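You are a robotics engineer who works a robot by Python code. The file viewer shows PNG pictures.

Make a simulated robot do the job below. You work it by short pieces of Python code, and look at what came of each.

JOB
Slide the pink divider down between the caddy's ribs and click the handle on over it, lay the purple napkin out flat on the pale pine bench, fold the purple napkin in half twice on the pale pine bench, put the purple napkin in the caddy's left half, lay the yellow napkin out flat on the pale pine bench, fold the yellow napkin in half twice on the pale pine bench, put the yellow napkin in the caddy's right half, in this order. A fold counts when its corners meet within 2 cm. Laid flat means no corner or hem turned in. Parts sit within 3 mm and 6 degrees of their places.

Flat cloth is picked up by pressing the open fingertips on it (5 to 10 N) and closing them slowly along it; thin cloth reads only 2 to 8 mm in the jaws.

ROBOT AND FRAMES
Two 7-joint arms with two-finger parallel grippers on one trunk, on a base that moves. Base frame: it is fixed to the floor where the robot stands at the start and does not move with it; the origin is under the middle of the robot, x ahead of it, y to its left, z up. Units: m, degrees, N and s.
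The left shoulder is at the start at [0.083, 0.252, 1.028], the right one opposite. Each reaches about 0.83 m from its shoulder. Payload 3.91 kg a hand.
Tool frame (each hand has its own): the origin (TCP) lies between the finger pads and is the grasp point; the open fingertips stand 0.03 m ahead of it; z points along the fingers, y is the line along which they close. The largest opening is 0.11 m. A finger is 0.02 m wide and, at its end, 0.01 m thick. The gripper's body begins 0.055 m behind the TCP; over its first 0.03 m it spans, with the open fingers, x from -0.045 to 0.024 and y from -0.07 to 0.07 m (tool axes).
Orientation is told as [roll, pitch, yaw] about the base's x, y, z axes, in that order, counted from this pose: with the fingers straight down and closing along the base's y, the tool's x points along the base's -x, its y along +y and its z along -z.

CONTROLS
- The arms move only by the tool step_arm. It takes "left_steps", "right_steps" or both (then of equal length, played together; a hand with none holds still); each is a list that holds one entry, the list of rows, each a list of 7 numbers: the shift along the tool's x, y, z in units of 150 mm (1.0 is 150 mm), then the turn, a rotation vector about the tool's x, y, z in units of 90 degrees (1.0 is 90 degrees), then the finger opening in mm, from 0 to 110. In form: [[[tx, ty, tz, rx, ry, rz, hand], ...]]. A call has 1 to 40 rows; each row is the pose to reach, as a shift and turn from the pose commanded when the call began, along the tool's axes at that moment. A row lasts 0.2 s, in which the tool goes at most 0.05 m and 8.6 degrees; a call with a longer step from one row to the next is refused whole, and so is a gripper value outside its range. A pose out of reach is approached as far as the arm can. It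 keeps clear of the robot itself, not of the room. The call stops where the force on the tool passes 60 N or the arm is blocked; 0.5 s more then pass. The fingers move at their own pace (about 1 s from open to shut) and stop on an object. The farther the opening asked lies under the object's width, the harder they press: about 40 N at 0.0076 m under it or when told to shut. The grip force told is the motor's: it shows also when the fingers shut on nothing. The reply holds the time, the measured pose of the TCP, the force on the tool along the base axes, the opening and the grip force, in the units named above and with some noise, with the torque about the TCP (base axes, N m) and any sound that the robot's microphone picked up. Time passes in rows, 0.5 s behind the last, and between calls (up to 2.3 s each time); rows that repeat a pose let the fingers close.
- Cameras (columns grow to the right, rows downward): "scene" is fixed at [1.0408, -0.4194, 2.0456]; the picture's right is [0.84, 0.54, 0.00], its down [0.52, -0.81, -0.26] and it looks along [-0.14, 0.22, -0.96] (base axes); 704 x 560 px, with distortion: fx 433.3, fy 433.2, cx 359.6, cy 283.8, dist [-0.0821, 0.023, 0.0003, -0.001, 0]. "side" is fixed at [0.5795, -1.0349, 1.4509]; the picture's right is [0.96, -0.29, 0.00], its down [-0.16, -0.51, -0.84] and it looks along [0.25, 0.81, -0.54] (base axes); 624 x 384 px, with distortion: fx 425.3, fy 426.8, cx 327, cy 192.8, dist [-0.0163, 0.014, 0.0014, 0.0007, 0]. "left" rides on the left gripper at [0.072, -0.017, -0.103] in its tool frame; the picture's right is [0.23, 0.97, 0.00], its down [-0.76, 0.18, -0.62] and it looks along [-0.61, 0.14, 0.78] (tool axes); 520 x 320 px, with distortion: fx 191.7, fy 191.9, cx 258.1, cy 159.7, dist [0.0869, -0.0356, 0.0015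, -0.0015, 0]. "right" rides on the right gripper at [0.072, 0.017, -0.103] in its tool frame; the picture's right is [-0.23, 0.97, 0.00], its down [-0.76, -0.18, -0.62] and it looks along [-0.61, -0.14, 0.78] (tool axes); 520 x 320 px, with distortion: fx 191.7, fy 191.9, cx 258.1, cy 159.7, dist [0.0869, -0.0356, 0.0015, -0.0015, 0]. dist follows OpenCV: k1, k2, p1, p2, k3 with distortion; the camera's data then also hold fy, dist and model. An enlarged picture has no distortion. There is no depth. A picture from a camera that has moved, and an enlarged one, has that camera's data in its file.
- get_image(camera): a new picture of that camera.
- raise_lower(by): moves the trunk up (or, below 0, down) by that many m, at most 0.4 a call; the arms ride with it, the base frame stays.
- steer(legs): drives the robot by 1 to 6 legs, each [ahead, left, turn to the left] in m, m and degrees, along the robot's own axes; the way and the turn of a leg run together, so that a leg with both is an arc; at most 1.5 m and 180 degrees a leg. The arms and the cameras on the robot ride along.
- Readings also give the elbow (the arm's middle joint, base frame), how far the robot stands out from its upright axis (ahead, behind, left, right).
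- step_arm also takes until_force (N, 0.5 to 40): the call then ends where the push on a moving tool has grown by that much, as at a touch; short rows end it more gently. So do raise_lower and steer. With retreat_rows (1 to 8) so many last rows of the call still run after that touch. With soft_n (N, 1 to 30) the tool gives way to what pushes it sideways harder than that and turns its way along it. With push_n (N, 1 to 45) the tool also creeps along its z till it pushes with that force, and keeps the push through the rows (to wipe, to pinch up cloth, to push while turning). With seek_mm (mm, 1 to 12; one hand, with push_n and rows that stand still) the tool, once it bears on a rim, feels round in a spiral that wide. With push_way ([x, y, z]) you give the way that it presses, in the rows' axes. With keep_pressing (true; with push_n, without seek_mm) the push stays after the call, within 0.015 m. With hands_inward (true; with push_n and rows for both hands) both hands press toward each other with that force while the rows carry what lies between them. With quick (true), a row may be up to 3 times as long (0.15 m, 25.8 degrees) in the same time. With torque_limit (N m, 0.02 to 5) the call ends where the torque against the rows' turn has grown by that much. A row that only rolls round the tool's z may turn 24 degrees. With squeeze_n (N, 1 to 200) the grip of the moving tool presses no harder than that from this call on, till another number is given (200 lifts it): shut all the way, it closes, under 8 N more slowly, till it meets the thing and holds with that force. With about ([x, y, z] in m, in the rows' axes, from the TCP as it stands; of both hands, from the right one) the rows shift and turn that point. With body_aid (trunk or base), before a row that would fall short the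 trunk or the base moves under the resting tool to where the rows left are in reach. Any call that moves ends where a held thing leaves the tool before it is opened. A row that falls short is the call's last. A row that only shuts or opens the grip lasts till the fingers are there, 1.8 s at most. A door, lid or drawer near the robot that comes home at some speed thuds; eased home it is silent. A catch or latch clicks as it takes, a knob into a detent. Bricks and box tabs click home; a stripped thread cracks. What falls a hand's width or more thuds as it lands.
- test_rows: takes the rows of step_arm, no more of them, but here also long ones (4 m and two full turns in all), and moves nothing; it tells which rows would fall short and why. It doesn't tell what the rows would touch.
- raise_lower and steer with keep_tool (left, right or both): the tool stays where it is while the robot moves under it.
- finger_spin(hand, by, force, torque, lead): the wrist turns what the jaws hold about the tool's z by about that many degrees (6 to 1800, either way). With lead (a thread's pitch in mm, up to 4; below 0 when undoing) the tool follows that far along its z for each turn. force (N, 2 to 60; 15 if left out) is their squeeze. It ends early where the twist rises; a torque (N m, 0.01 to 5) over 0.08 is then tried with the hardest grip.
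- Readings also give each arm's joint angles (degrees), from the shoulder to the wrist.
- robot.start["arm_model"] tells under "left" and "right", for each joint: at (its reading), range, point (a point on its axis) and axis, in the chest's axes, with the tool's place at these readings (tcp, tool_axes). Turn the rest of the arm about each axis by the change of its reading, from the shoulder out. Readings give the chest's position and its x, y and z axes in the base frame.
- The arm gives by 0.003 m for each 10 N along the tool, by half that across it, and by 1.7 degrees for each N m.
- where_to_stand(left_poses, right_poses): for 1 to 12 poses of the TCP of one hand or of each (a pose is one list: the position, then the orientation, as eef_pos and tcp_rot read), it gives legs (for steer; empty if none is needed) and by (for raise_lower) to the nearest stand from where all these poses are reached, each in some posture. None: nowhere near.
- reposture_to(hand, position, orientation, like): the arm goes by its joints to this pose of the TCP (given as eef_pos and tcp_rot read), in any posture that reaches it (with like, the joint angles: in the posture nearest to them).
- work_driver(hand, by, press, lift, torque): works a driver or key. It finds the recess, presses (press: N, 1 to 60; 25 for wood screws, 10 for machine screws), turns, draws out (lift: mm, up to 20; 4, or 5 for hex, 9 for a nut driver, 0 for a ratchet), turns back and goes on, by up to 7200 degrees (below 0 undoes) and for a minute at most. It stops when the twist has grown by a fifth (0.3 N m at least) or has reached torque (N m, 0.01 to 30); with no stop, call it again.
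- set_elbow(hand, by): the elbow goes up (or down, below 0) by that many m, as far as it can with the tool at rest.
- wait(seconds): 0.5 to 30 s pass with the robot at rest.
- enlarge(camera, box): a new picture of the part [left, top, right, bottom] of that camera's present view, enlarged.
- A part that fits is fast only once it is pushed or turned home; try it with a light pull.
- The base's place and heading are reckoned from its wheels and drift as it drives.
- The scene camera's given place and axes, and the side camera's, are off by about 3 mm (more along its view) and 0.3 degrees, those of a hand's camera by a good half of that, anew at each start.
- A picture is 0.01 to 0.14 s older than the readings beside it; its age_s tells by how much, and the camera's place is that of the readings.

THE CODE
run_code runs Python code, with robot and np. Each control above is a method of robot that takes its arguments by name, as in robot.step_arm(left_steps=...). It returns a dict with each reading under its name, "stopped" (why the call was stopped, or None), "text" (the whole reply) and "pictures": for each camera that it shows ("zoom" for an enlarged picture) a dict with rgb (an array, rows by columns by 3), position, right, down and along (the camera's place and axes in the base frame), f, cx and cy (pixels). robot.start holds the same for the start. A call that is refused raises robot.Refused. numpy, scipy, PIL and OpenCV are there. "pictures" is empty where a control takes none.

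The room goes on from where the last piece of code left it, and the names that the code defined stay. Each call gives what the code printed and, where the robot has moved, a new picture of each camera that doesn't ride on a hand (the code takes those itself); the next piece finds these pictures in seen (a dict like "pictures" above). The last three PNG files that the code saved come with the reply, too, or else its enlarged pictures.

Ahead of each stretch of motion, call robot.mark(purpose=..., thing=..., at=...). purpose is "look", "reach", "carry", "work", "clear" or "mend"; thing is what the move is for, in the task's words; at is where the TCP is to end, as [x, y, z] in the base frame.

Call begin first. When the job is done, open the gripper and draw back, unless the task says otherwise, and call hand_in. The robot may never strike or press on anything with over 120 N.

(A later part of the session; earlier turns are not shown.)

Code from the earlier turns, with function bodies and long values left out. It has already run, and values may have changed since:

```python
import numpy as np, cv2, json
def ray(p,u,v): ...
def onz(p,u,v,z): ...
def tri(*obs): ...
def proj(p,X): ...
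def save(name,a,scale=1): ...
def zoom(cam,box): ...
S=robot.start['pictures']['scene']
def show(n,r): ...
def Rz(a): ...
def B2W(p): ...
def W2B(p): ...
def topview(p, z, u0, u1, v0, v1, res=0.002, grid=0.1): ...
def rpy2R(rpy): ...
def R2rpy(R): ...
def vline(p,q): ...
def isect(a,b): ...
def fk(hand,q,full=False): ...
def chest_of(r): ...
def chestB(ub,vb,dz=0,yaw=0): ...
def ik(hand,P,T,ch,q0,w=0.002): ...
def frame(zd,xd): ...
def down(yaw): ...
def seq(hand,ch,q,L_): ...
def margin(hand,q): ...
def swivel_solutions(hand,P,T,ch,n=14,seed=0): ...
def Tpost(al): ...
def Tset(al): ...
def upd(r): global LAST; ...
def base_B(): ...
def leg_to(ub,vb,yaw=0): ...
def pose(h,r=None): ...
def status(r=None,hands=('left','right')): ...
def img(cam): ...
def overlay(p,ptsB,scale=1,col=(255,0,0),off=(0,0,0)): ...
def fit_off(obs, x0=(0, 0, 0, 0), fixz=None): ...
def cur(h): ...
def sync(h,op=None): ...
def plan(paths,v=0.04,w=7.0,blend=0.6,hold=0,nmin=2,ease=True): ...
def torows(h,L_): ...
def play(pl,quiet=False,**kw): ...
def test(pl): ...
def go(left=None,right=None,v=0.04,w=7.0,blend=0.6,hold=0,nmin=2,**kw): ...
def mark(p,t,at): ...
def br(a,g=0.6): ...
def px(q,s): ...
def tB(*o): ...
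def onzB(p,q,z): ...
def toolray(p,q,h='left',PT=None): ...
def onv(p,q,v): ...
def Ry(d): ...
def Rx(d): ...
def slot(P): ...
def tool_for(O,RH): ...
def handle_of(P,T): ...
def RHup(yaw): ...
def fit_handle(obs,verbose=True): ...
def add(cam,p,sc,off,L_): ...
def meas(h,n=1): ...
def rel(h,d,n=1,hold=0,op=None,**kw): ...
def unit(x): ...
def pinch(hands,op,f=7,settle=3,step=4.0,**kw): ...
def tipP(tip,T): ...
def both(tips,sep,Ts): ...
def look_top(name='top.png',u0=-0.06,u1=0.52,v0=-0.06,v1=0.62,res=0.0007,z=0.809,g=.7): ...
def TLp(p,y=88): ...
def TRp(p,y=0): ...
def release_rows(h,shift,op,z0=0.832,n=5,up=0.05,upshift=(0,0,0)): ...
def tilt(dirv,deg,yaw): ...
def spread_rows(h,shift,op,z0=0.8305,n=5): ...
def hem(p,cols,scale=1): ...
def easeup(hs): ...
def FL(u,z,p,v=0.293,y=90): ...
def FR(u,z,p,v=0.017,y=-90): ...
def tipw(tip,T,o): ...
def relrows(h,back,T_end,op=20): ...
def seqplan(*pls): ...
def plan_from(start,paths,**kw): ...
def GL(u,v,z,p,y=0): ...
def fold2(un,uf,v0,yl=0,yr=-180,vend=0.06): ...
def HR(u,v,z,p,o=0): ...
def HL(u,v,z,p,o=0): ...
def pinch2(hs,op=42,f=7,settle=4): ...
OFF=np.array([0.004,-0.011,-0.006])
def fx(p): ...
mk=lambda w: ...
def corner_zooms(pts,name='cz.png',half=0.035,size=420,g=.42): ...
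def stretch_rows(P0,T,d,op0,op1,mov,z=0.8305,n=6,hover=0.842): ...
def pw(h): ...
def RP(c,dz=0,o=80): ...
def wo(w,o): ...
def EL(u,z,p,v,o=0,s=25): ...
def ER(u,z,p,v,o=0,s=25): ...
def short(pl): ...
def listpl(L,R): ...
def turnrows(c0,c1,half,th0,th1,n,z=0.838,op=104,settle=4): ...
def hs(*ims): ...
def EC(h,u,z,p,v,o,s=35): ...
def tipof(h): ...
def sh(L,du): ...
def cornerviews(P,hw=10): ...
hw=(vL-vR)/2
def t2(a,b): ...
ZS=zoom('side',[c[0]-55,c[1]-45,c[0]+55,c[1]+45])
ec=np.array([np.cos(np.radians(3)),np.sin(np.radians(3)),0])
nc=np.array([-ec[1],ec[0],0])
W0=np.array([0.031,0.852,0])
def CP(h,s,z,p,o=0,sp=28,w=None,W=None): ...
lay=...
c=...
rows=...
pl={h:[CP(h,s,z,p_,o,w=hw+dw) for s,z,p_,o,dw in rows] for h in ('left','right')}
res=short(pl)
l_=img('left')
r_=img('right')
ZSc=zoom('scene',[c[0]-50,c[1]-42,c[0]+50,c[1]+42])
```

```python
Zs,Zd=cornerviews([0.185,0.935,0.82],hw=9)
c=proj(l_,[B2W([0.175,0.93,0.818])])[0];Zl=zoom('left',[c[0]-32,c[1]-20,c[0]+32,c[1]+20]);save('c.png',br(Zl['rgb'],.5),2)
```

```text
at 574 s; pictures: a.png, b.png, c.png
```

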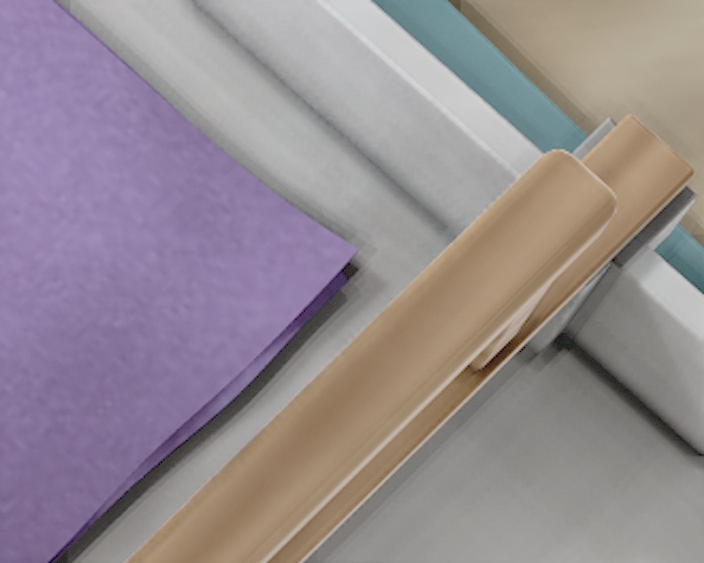

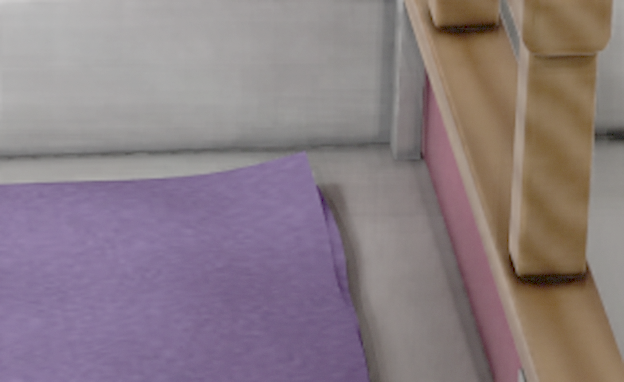

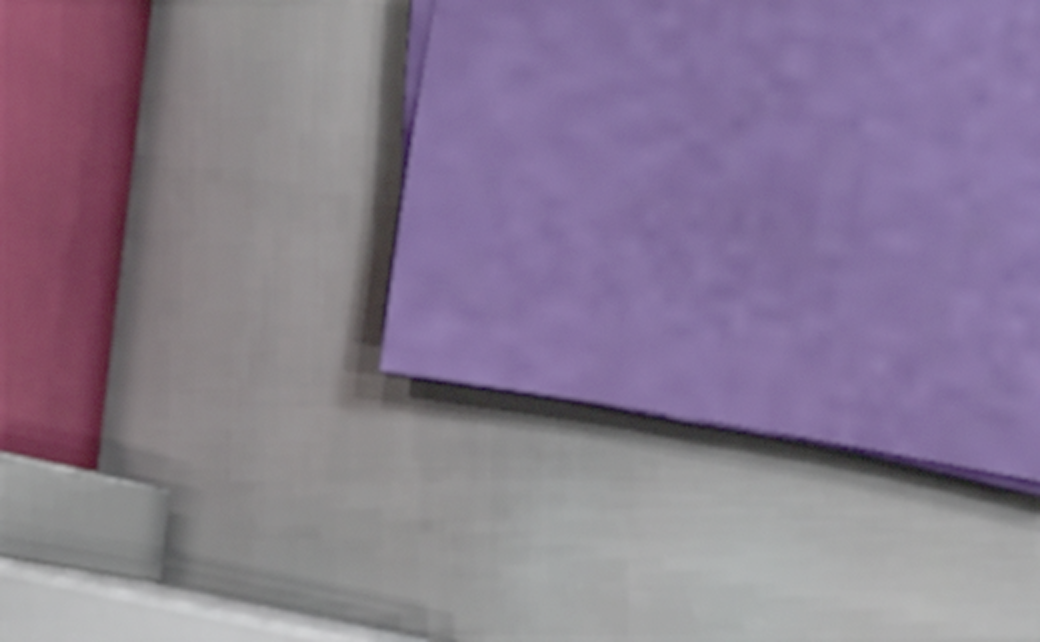

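```python
cS=proj(S,[B2W([0.16,0.80,0.82])])[0];Zs2=zoom('scene',[cS[0]-18,cS[1]-16,cS[0]+18,cS[1]+14]);save('a.png',br(Zs2['rgb'],.42),1.3)
c=proj(r_,[B2W([0.15,0.79,0.818])])[0];Zr=zoom('right',[c[0]-60,c[1]-45,c[0]+45,c[1]+22]);save('c.png',br(Zr['rgb'],.5),2)
print('B',tB((Zs,357,251),(Zd,305,153)),'C',tB((Zs,348,278),(Zd,327,200)))
```

```text
B (array([0.1814, 0.9367, 0.8299]), [1.5, 1.5]) C (array([0.1848, 0.9353, 0.8195]), [3.3, 3.3])
at 574 s; pictures: a.png, c.png
```

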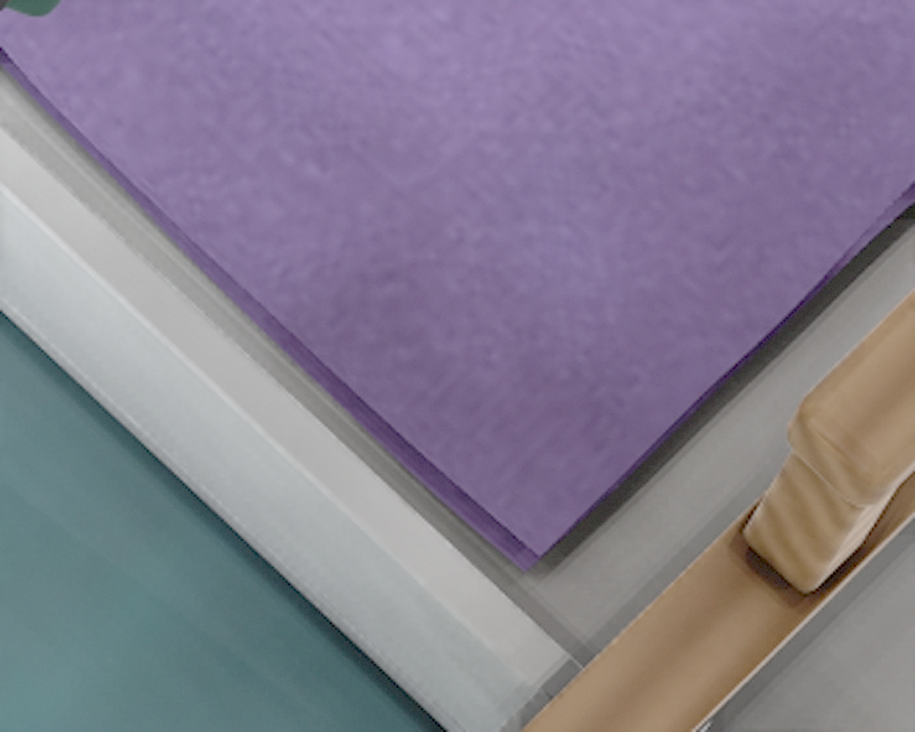

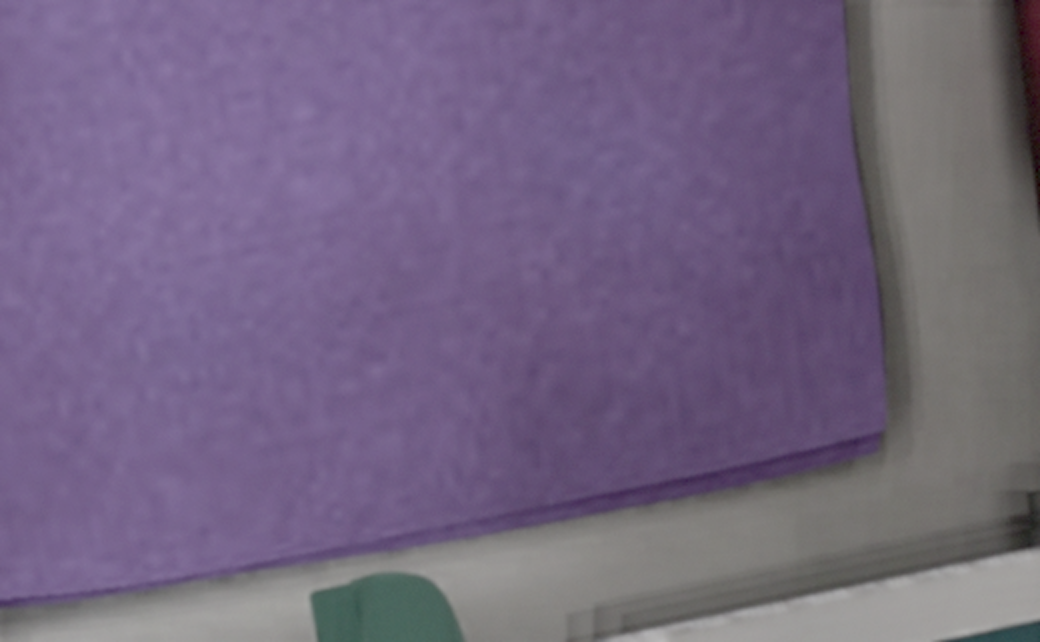

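```python
YS=zoom('scene',[338,360,436,425]);save('a.png',br(YS['rgb'],.7),1.6)
YD=zoom('side',[415,200,495,282]);save('b.png',br(YD['rgb'],.6),2.4)
p=look_top(name='top.png',u0=0.29,u1=0.47,v0=0.30,v1=0.57,res=0.00022,z=0.815)
```

```text
at 574 s; pictures: a.png, b.png, top.png
```

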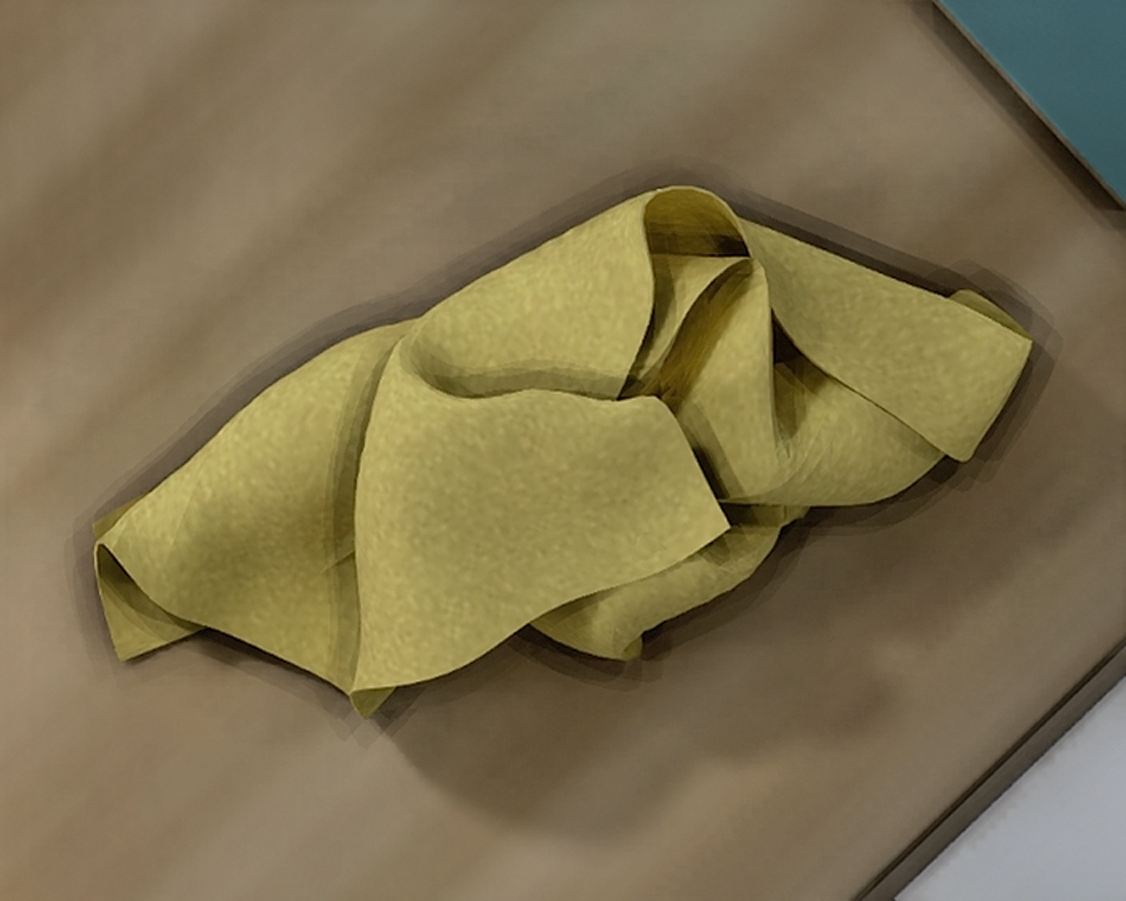

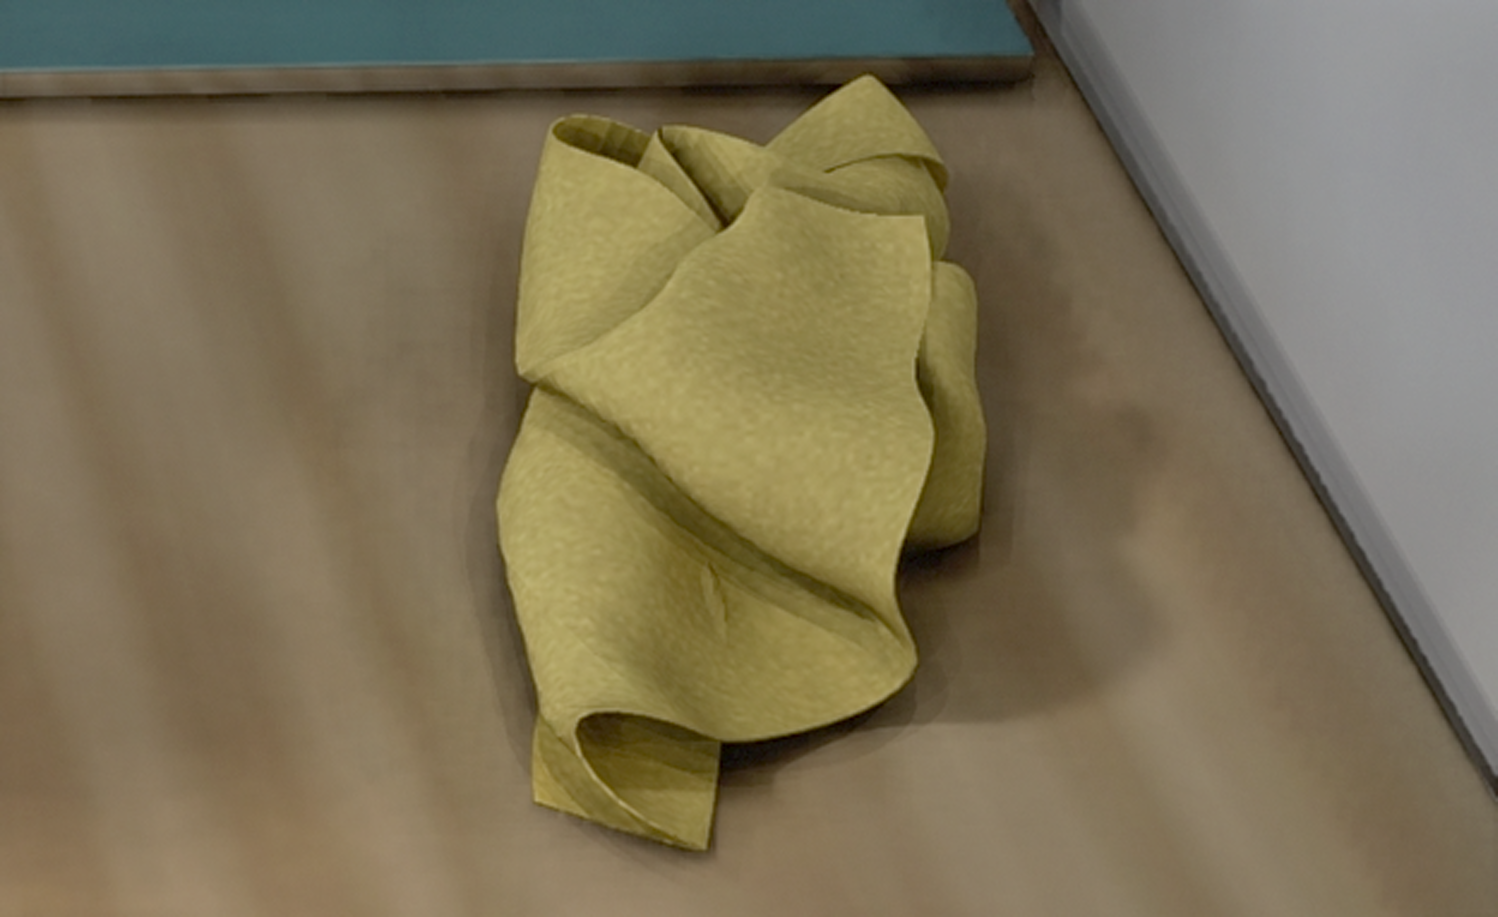

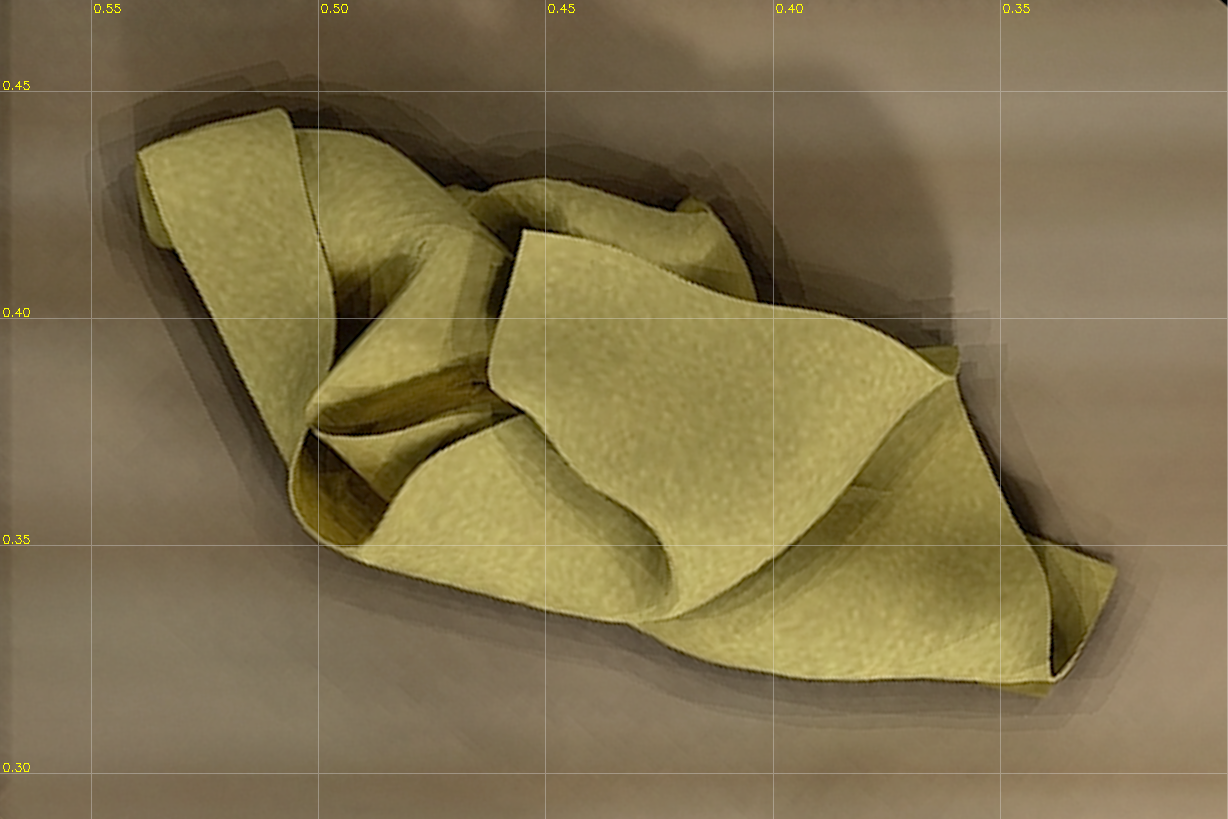

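```python
for nm,a,b in (('P',(731,527),(923,216)),('hem bend',(657,397),(766,186)),('dip',(352,692),(916,660)),('loop top',(104,544),(580,718)),('fold',(121,660),(708,849)),('Q?',(94,524),(534,801)),('far tip',(1032,342),(868,75)),('far2',(965,461),(946,185)),('cone tip',(752,258),(661,127)),('apex',(405,335),(528,378))):
    X,e=tB((YS,*px(a,1.6)),(YD,*px(b,2.4)));print(nm,np.round(X,4),e)
status()
```

```text
P [0.4203 0.4502 0.8609] [3.7, 3.7]
hem bend [0.3878 0.4569 0.8645] [4.3, 4.3]
dip [0.3939 0.3581 0.8209] [7.5, 7.5]
loop top [0.3258 0.3381 0.8238] [3.7, 3.7]
fold [0.3491 0.3226 0.8039] [4.4, 4.4]
Q? [0.3201 0.3389 0.8015] [3.7, 3.7]
far tip [0.438  0.535  0.8384] [3.4, 3.4]
far2 [0.4481 0.5049 0.8291] [3.5, 3.5]
cone tip [0.3789 0.497  0.8514] [3.4, 3.4]
apex [0.3359 0.4246 0.8388] [1.9, 1.9]
left [0.0572 0.96   0.9496] [-13.5  27.6  86.7] F [-0.4  0.5 -0.1] M [-0.03  0.   -0.02] open 0.0323 grip 0.1 q [ 77.  78. -21. 116. -72.  88. -55.] elb [-0.23  1.17  0.98]
right [0.0678 0.7484 0.947 ] [ 13.4  27.5 -80.8] F [0.1 0.  0.3] M [-0.04 -0.02  0.04] open 0.0318 grip 0.1 q [ 117.   -0.  -67.   96. -107.   85.   -4.] elb [0.03 0.37 1.  ]
stopped None base [-0.391  0.591  0.637] chest [-0.323  0.594  1.036] t 574.4
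at 574 s; pictures: none, as the robot has not moved
```

```python
Pyo=np.array([0.423,0.442,0.861])
def YP(tip,th=55,psi=10,o=28): T=Rz(np.radians(psi))@Rx(-th)@down(0);return (tipP(tip,T),T,o)
mark('reach','yellow napkin corner',YP([0.413,0.428,0.856])[0])
r=upd(robot.steer(legs=[leg_to(-0.29,0.30,0)]));sync('left');sync('right');status()
ax=YP([0,0,0])[1][:,2];g=np.array([0.413,0.428,0.856])
L=[(np.array([0.26,0.62,1.0]),Rx(-35)@down(50),28),YP(g-0.075*ax+[0,0,0.02],50),YP(g-0.06*ax+[0,0,0.008])]
R=[(np.array([0.16,0.33,0.98]),Rx(25)@Ry(-15)@down(-90),40),(np.array([0.14,0.16,1.0]),Rx(35)@Ry(-15)@down(-90),40),(np.array([0.13,0.10,1.0]),Rx(40)@Ry(-15)@down(-90),40)]
pl=plan({'left':L,'right':R},v=[0.04,0.04,0.03],w=7)
print(len(pl['left']),short(seqplan(pl,{'left':[YP(g)],'right':[pl['right'][-1]]})))
```

```text
left [0.1608 0.6664 0.9487] [-13.5  27.4  86.7] F [ 0.6 -0.3 -0.1] M [ 0.02 -0.    0.02] open 0.0323 grip 0.1 q [ 78.  78. -21. 116. -72.  88. -55.] elb [-0.13  0.88  0.99]
right [0.1726 0.4546 0.9468] [ 13.5  27.6 -81. ] F [ 0.5 -0.5  0.7] M [0.02 0.02 0.03] open 0.0318 grip 0.0 q [ 117.    0.  -67.   96. -107.   85.   -4.] elb [0.13 0.08 0.99]
stopped None base [-0.287  0.303  0.337] chest [-0.22   0.302  1.038] t 577.4
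17 OK
at 577 s; pictures: scene, side
```

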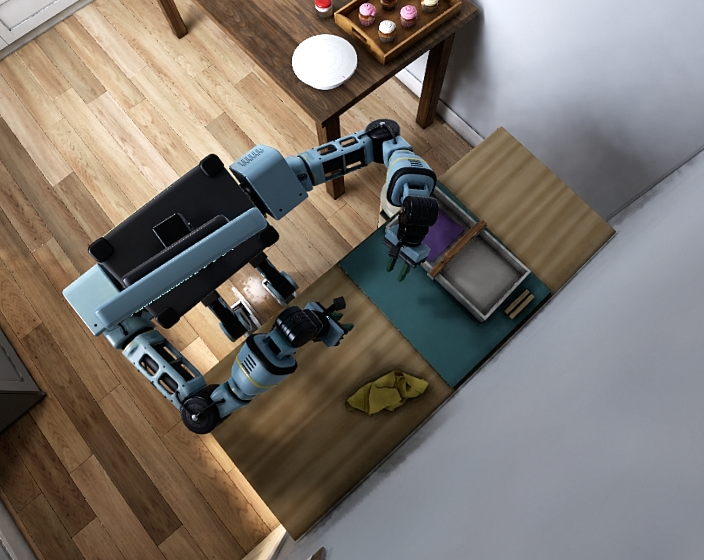

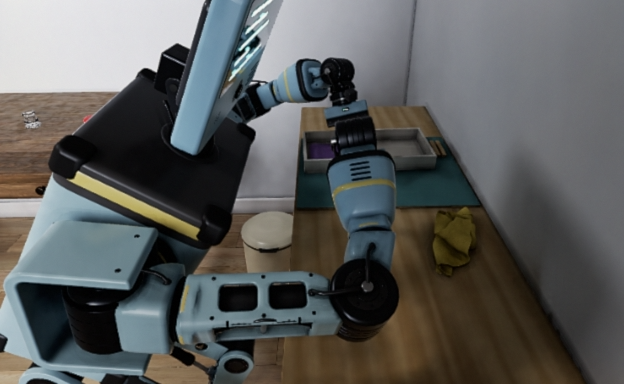

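```python
R=[(np.array([0.17,0.33,0.95]),Rx(35)@Ry(-10)@down(-88),40),(np.array([0.17,0.18,0.94]),Rx(52)@Ry(-5)@down(-90),40),(np.array([0.17,0.11,0.93]),Rx(60)@down(-90),40)]
pl=plan({'left':L,'right':R},v=[0.04,0.04,0.03],w=7)
res=short(pl);print(res)
if res=='OK':
    r=play(pl)
    l_=img('left');save('l.png',br(l_['rgb'],.7),2)
    YL=zoom('left',[170,50,350,170]);save('z.png',br(YL['rgb'],.7),2)
    YD=zoom('side',[415,185,505,275]);save('b.png',br(YD['rgb'],.6),2)
```

```text
OK
left [0.4001 0.5032 0.9154] [-54.9   0.    9.9] F [-0.2  0.8 -0.2] M [-0.01 -0.02  0.03] open 0.028 grip 0.1 q [ 102.   29.  -39.   59.  -80.   84. -150.] elb [0.08 0.7  0.94]
right [0.1686 0.1119 0.9329] [  0.5  60.  -89.4] F [-0.3 -0.8  0.6] M [ 0.01  0.01 -0.01] open 0.0401 grip 0.1 q [ 76.  58. -29. 117. -62.  71. -45.] elb [-0.06 -0.22  0.9 ]
stopped None base [-0.287  0.304  0.337] chest [-0.22   0.303  1.036] t 581.2
["left joints allow a turn about the tool's z of: [20.0, -320.0]", "right joints allow a turn about the tool's z of: [230.0, -130.0]"]
at 581 s; pictures: scene, side, l.png, z.png, b.png
```

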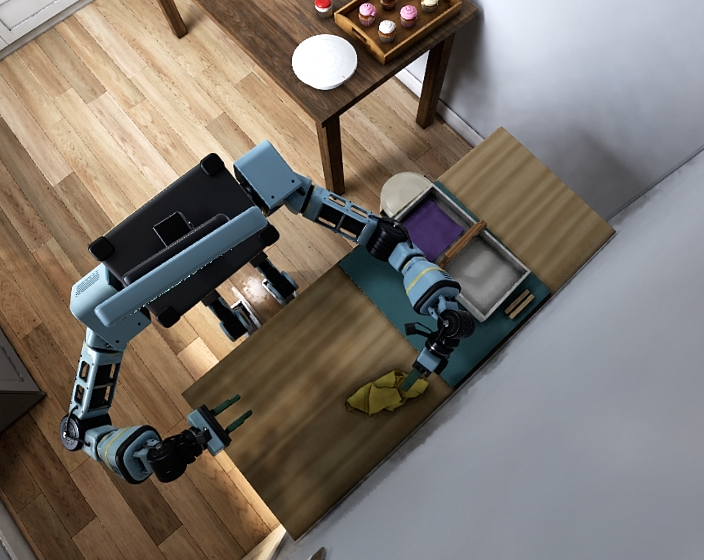

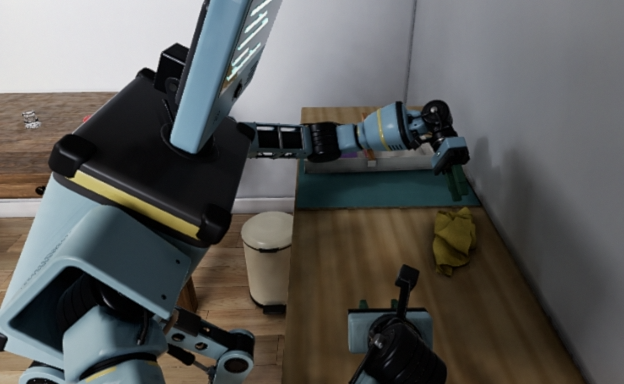

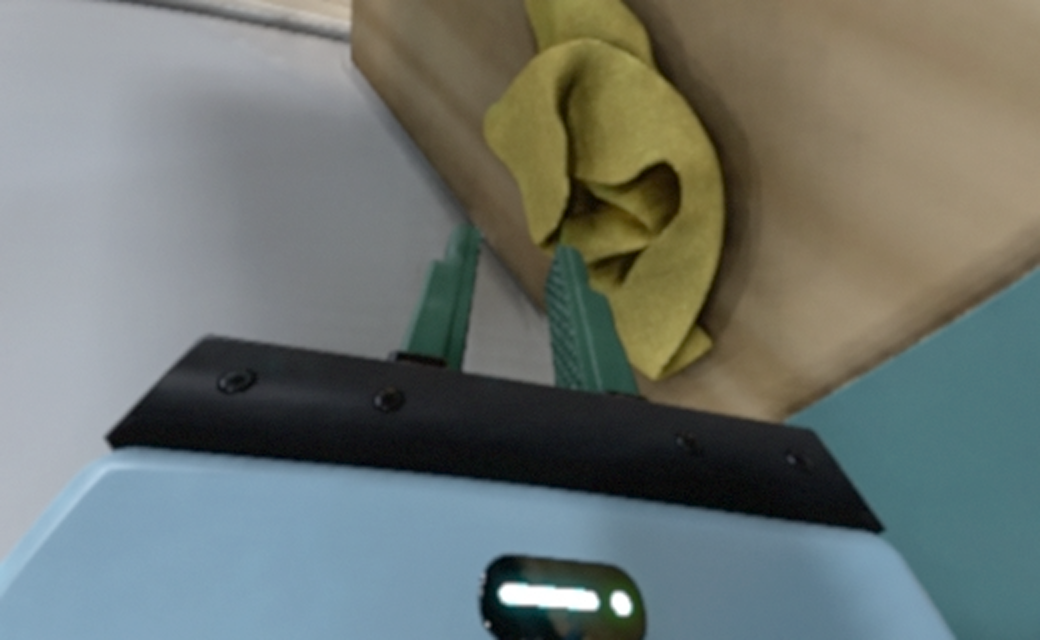

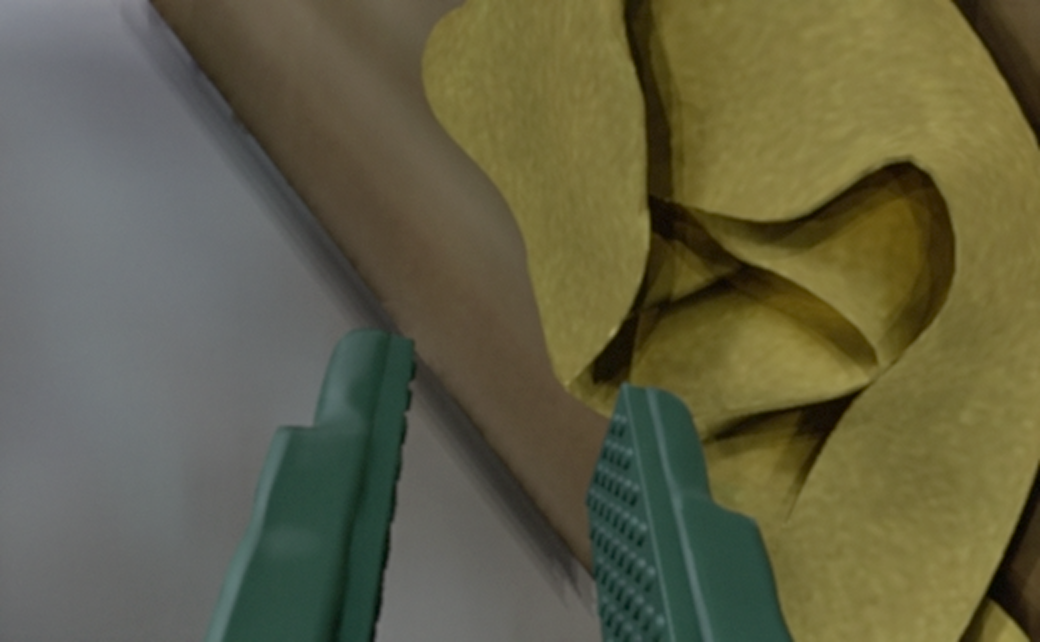

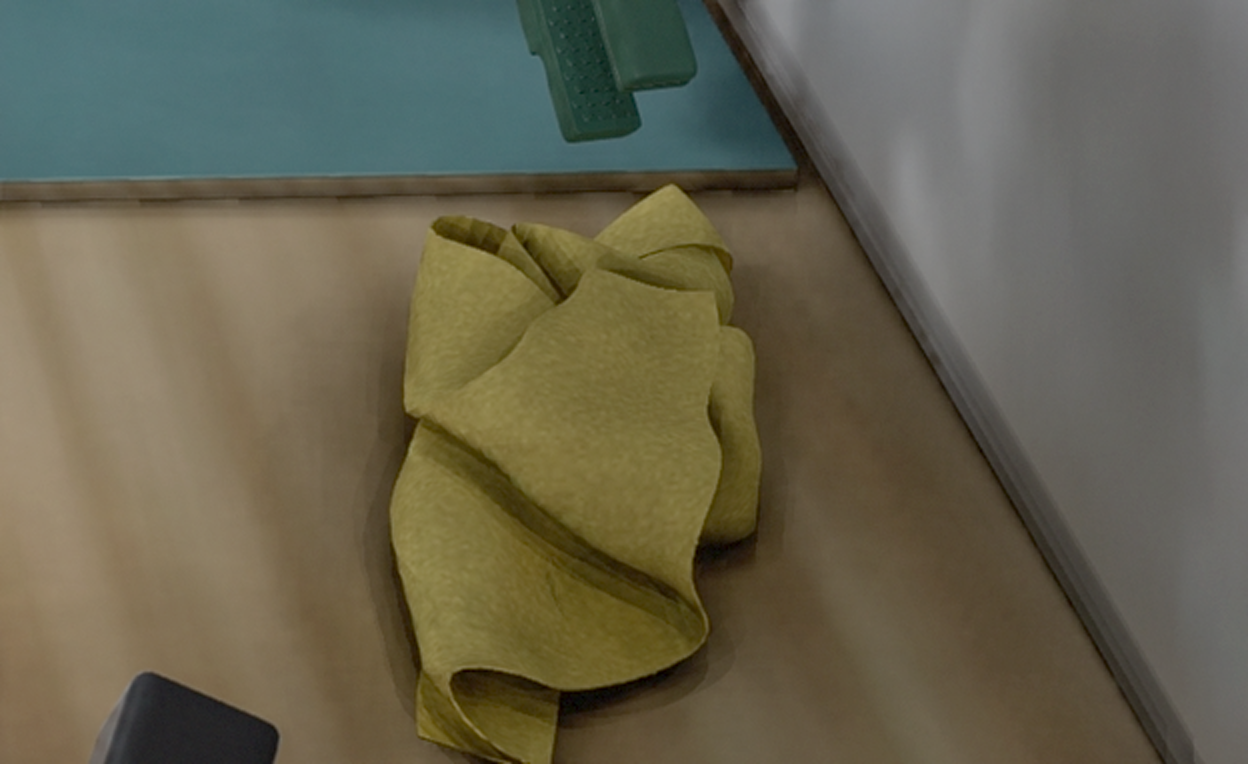

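```python
P,T=pose('left');tp=P+0.03*T[:,2]
cor=[tp+sy*0.014*T[:,1]+sx*0.01*T[:,0] for sy in (1,-1) for sx in (1,-1)]
YS=zoom('scene',[385,355,435,405])
def over(pic,pts,scale,g=.7):
    import cv2
    im=cv2.resize(br(pic['rgb'],g),None,fx=scale,fy=scale,interpolation=cv2.INTER_CUBIC).copy()
    for q in proj(pic,[B2W(x) for x in pts]): cv2.circle(im,(int((q[0]+.5)*scale),int((q[1]+.5)*scale)),3,(255,0,0),-1)
    return im
save('a.png',over(YS,cor,1.5));save('b.png',over(YD,cor,2)[:400,400:900])
print(proj(YS,[B2W(x) for x in cor])*1.5,proj(YD,[B2W(x) for x in cor])*2)
print('P side+left',tB((YL,*px((566,386),2)),(YD,*px((714,292),2))))
```

```text
[[459.1983 480.2305]
 [561.4186 561.6211]
 [411.8702 558.4812]
 [516.3096 641.9835]] [[582.0938 141.4791]
 [648.3355 133.9062]
 [621.6492 103.8956]
 [689.4716  96.2497]]
P side+left (array([0.4249, 0.451 , 0.8592]), [0.1, 0.1])
at 581 s; pictures: a.png, b.png
```

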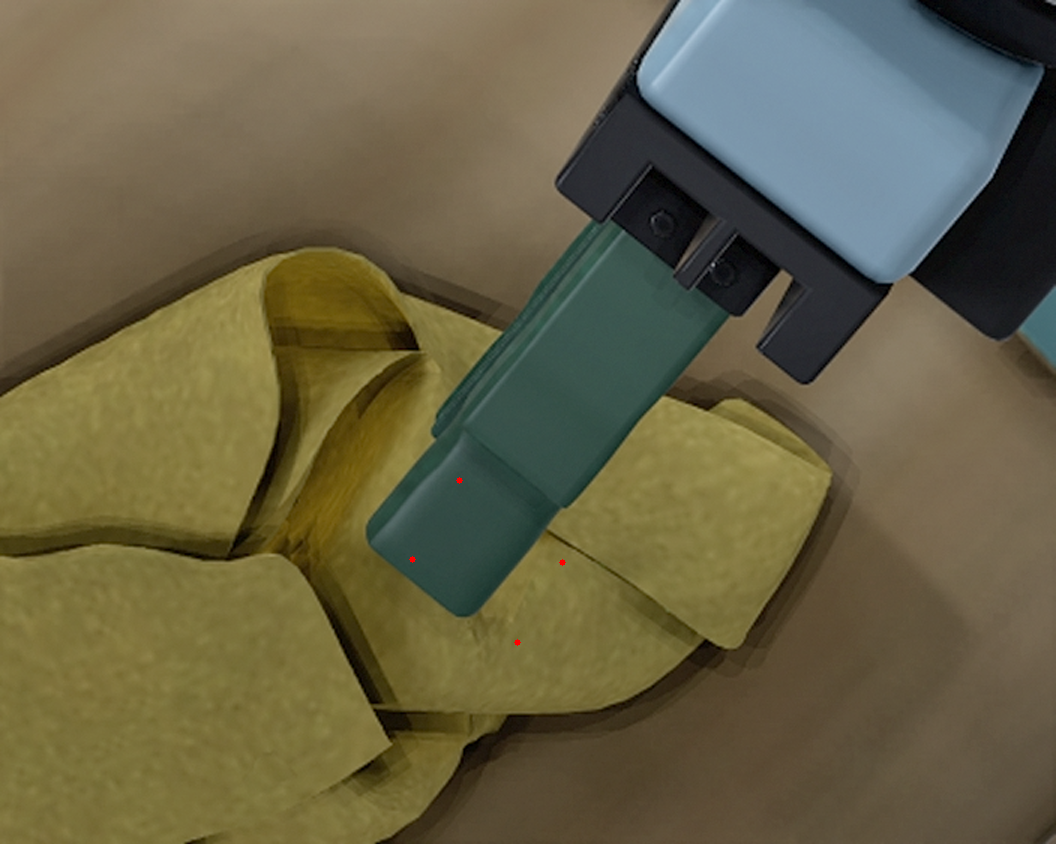

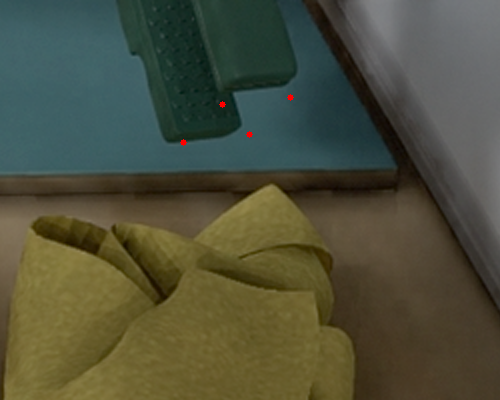

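```python
status()
```

```text
left [0.4001 0.5032 0.9154] [-54.9   0.    9.9] F [-0.2  0.8 -0.2] M [-0.01 -0.02  0.03] open 0.028 grip 0.1 q [ 102.   29.  -39.   59.  -80.   84. -150.] elb [0.08 0.7  0.94]
right [0.1686 0.1119 0.9329] [  0.5  60.  -89.4] F [-0.3 -0.8  0.6] M [ 0.01  0.01 -0.01] open 0.0401 grip 0.1 q [ 76.  58. -29. 117. -62.  71. -45.] elb [-0.06 -0.22  0.9 ]
stopped None base [-0.287  0.304  0.337] chest [-0.22   0.303  1.036] t 581.2
at 581 s; pictures: none, as the robot has not moved
```

```python
sc=img('scene');sd=img('side');L=img('left');R=img('right')
save('a.png',hs(L['rgb'],R['rgb']),2)
c=proj(sd,[B2W([0.33,0.40,0.83])])[0];Zd=zoom('side',[c[0]-70,c[1]-45,c[0]+70,c[1]+45]);save('b.png',br(Zd['rgb'],.5))
look_top(name='c.png',u0=0.1,u1=0.52,v0=0.15,v1=0.62,res=0.0005,z=0.83)
```

```text
at 581 s; pictures: b.png, c.png
```

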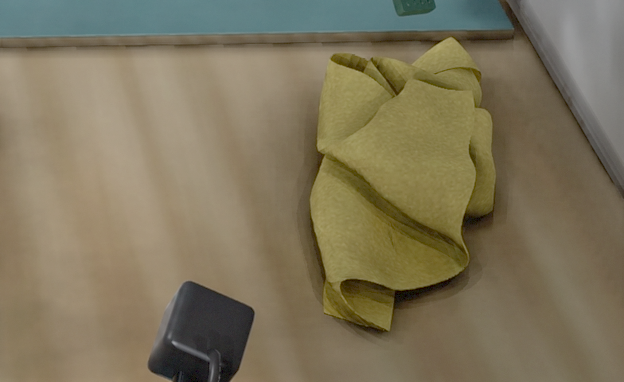

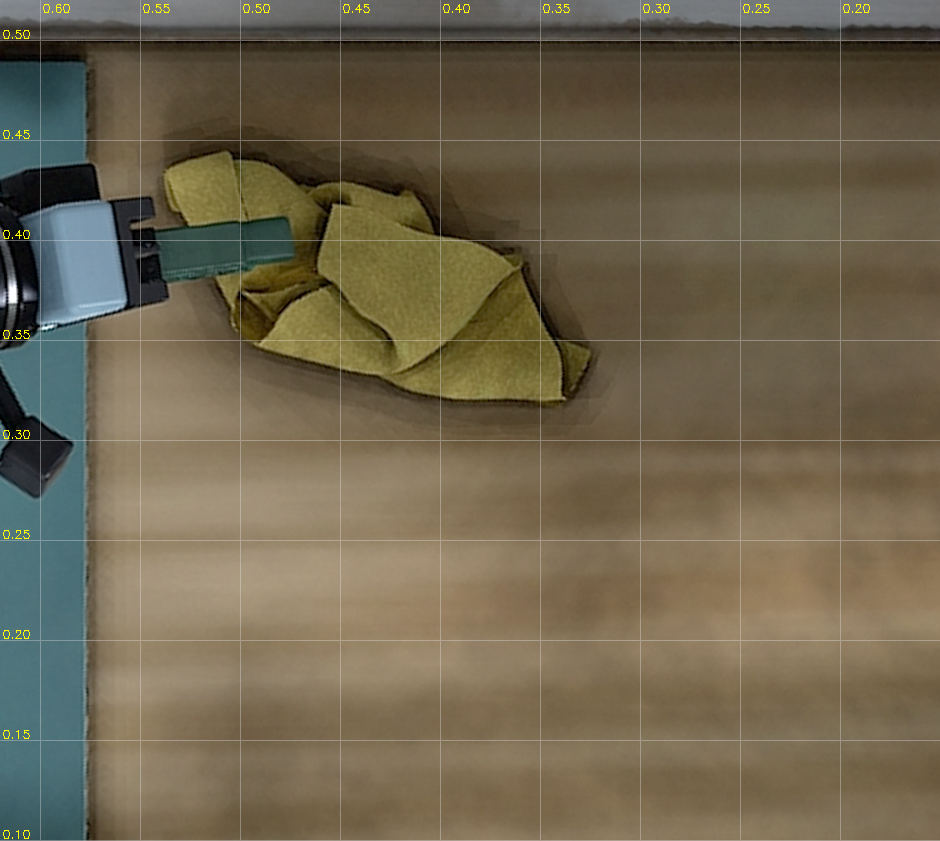

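```python
Pc=np.array([0.426,0.452,0.858]);g=np.array([0.416,0.436,0.854])
save('a.png',over(L,[Pc,g,tipof('left')],2))
c=proj(L,[B2W(Pc)])[0];Z=zoom('left',[c[0]-70,c[1]-50,c[0]+70,c[1]+50]);save('b.png',over(Z,[Pc,g],2))
c=proj(sd,[B2W(Pc)])[0];Z2=zoom('side',[c[0]-35,c[1]-30,c[0]+35,c[1]+20]);save('c.png',over(Z2,[Pc,g],1.5))
print(ax,tipof('left'))
```

```text
[ 0.1422 -0.8067 -0.5736] [0.4045 0.4764 0.8984]
at 581 s; pictures: a.png, b.png, c.png
```

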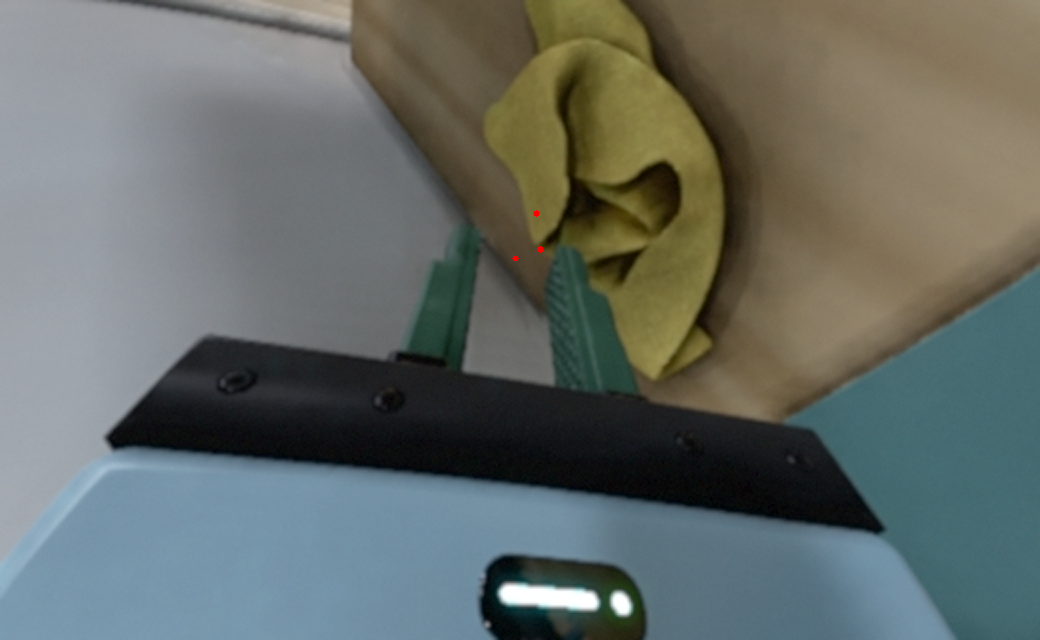

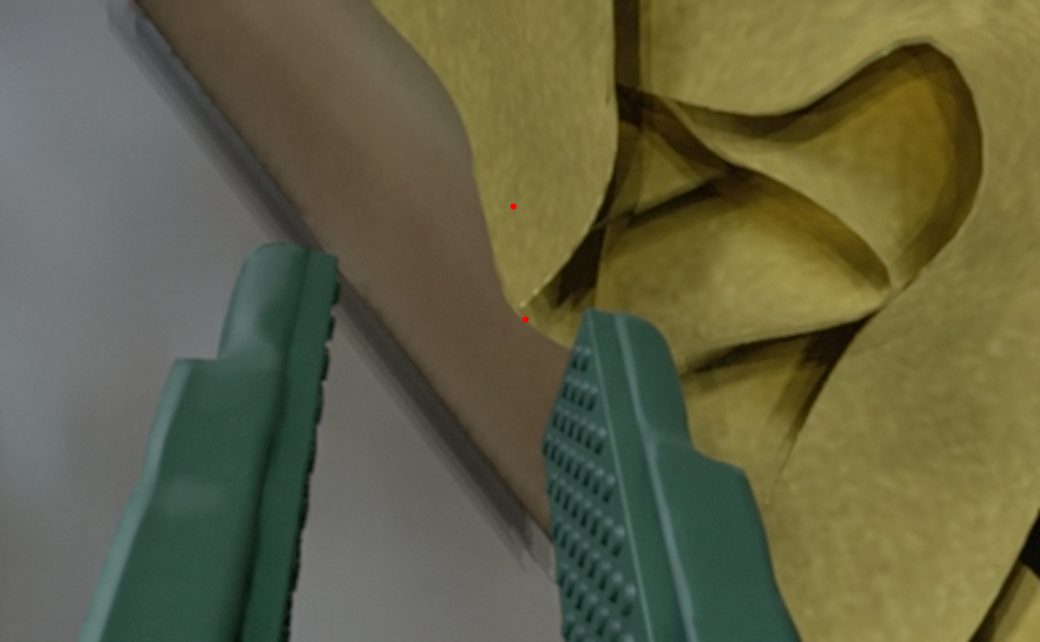

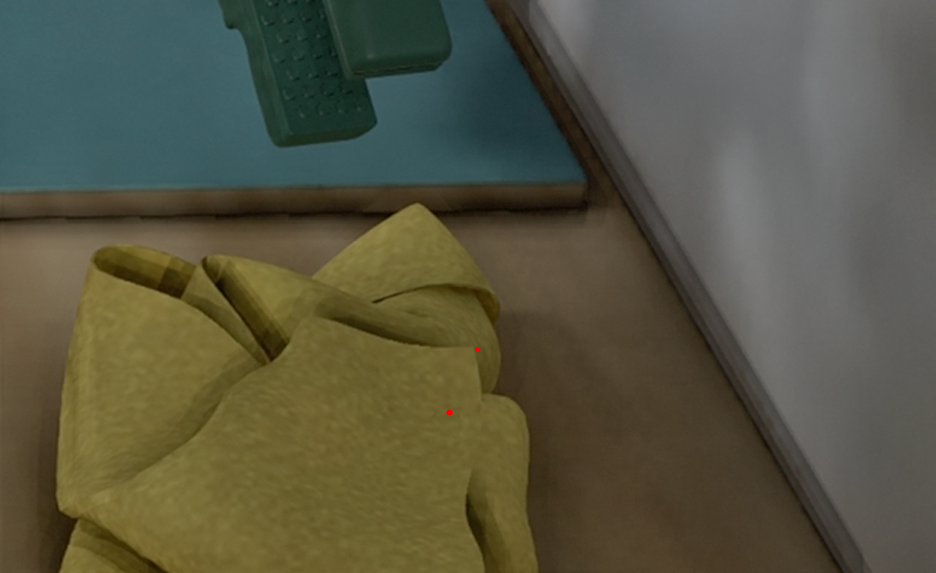

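```python
mark('reach','yellow napkin',YP(g)[0])
pl=plan({'left':[YP(g-0.028*ax+[0,0,0.002]),YP(g)]},v=0.015)
print(short(pl))
play(pl,until_force=6)
L=img('left');c=proj(L,[B2W(g)])[0];Z=zoom('left',[c[0]-80,c[1]-55,c[0]+80,c[1]+55]);save('a.png',br(Z['rgb'],.6))
sd=img('side');c=proj(sd,[B2W(Pc)])[0];Z2=zoom('side',[c[0]-35,c[1]-30,c[0]+35,c[1]+20]);save('b.png',br(Z2['rgb'],.5),1.5)
```

```text
OK
left [0.4124 0.4624 0.8721] [-54.9   0.    9.9] F [-0.6 -0.2 -0.2] M [0.02 0.01 0.03] open 0.028 grip 0.1 q [ 100.   24.  -41.   55.  -82.   80. -152.] elb [0.09 0.68 0.92]
stopped None base [-0.287  0.304  0.337] chest [-0.22   0.303  1.036] t 584.3
["left joints allow a turn about the tool's z of: [20.0, -330.0]"]
at 584 s; pictures: scene, side, a.png, b.png
```

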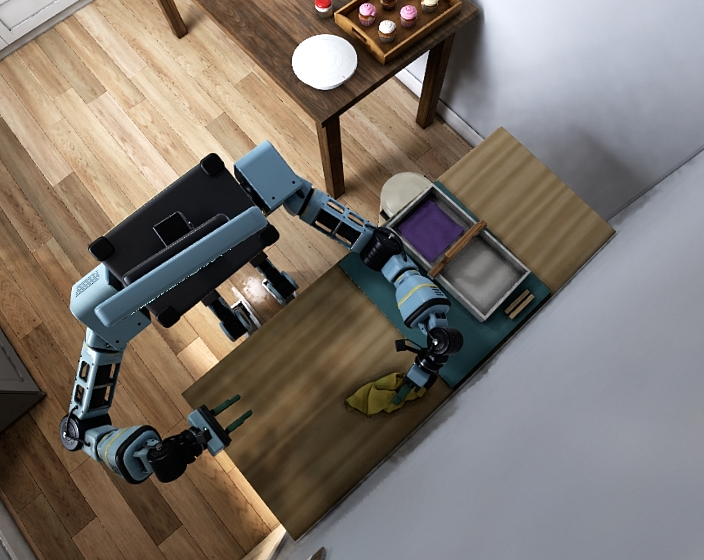

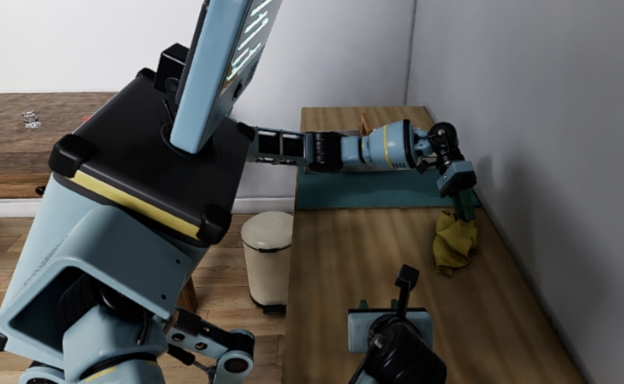

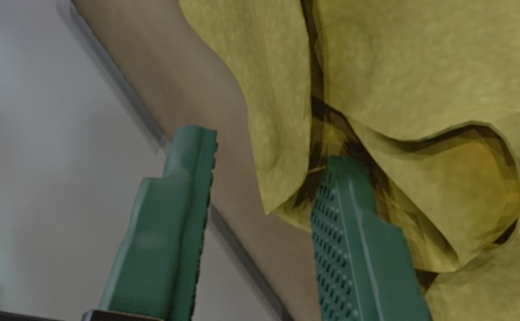

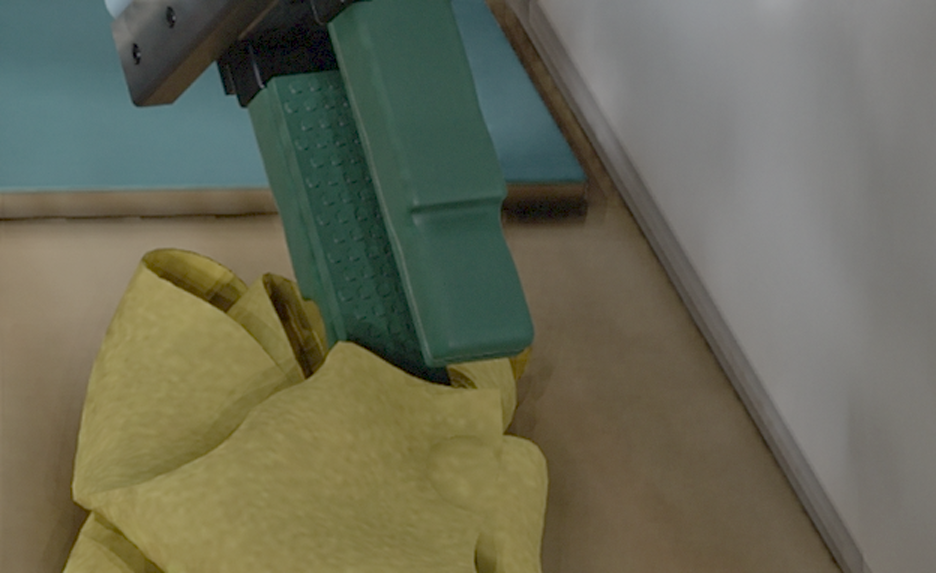

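```python
X,e=tB((Z,(268,213)),(fx(Z2),px((500,392),1.5))) if False else (None,None)
print(OFF)
```

```text
[ 0.004 -0.011 -0.006]
at 584 s; pictures: none, as the robot has not moved
```

```python
X,e=tB((Z,268,213),(Z2,*px((500,392),1.5)));print(X,e)
P,T=pose('left');print('tool',T.T@(X-P))
c=proj(S,[B2W(Pc)])[0];Zs=zoom('scene',[c[0]-25,c[1]-20,c[0]+25,c[1]+20]);save('a.png',over(Zs,[X,tipof('left')],1.2,.5))
X2,e=tB((Z,305,170),(Z2,*px((340,343),1.5)));print(X2,e,T.T@(X2-P))
save('b.png',over(Z,[X,X2,tipof('left')],2))
```

```text
[0.4288 0.4441 0.8524] [0.7, 0.7]
tool [-0.013   0.0041  0.0283]
[0.3999 0.4554 0.8587] [1.6, 1.6] [0.0136 0.0082 0.0116]
at 584 s; pictures: a.png, b.png
```

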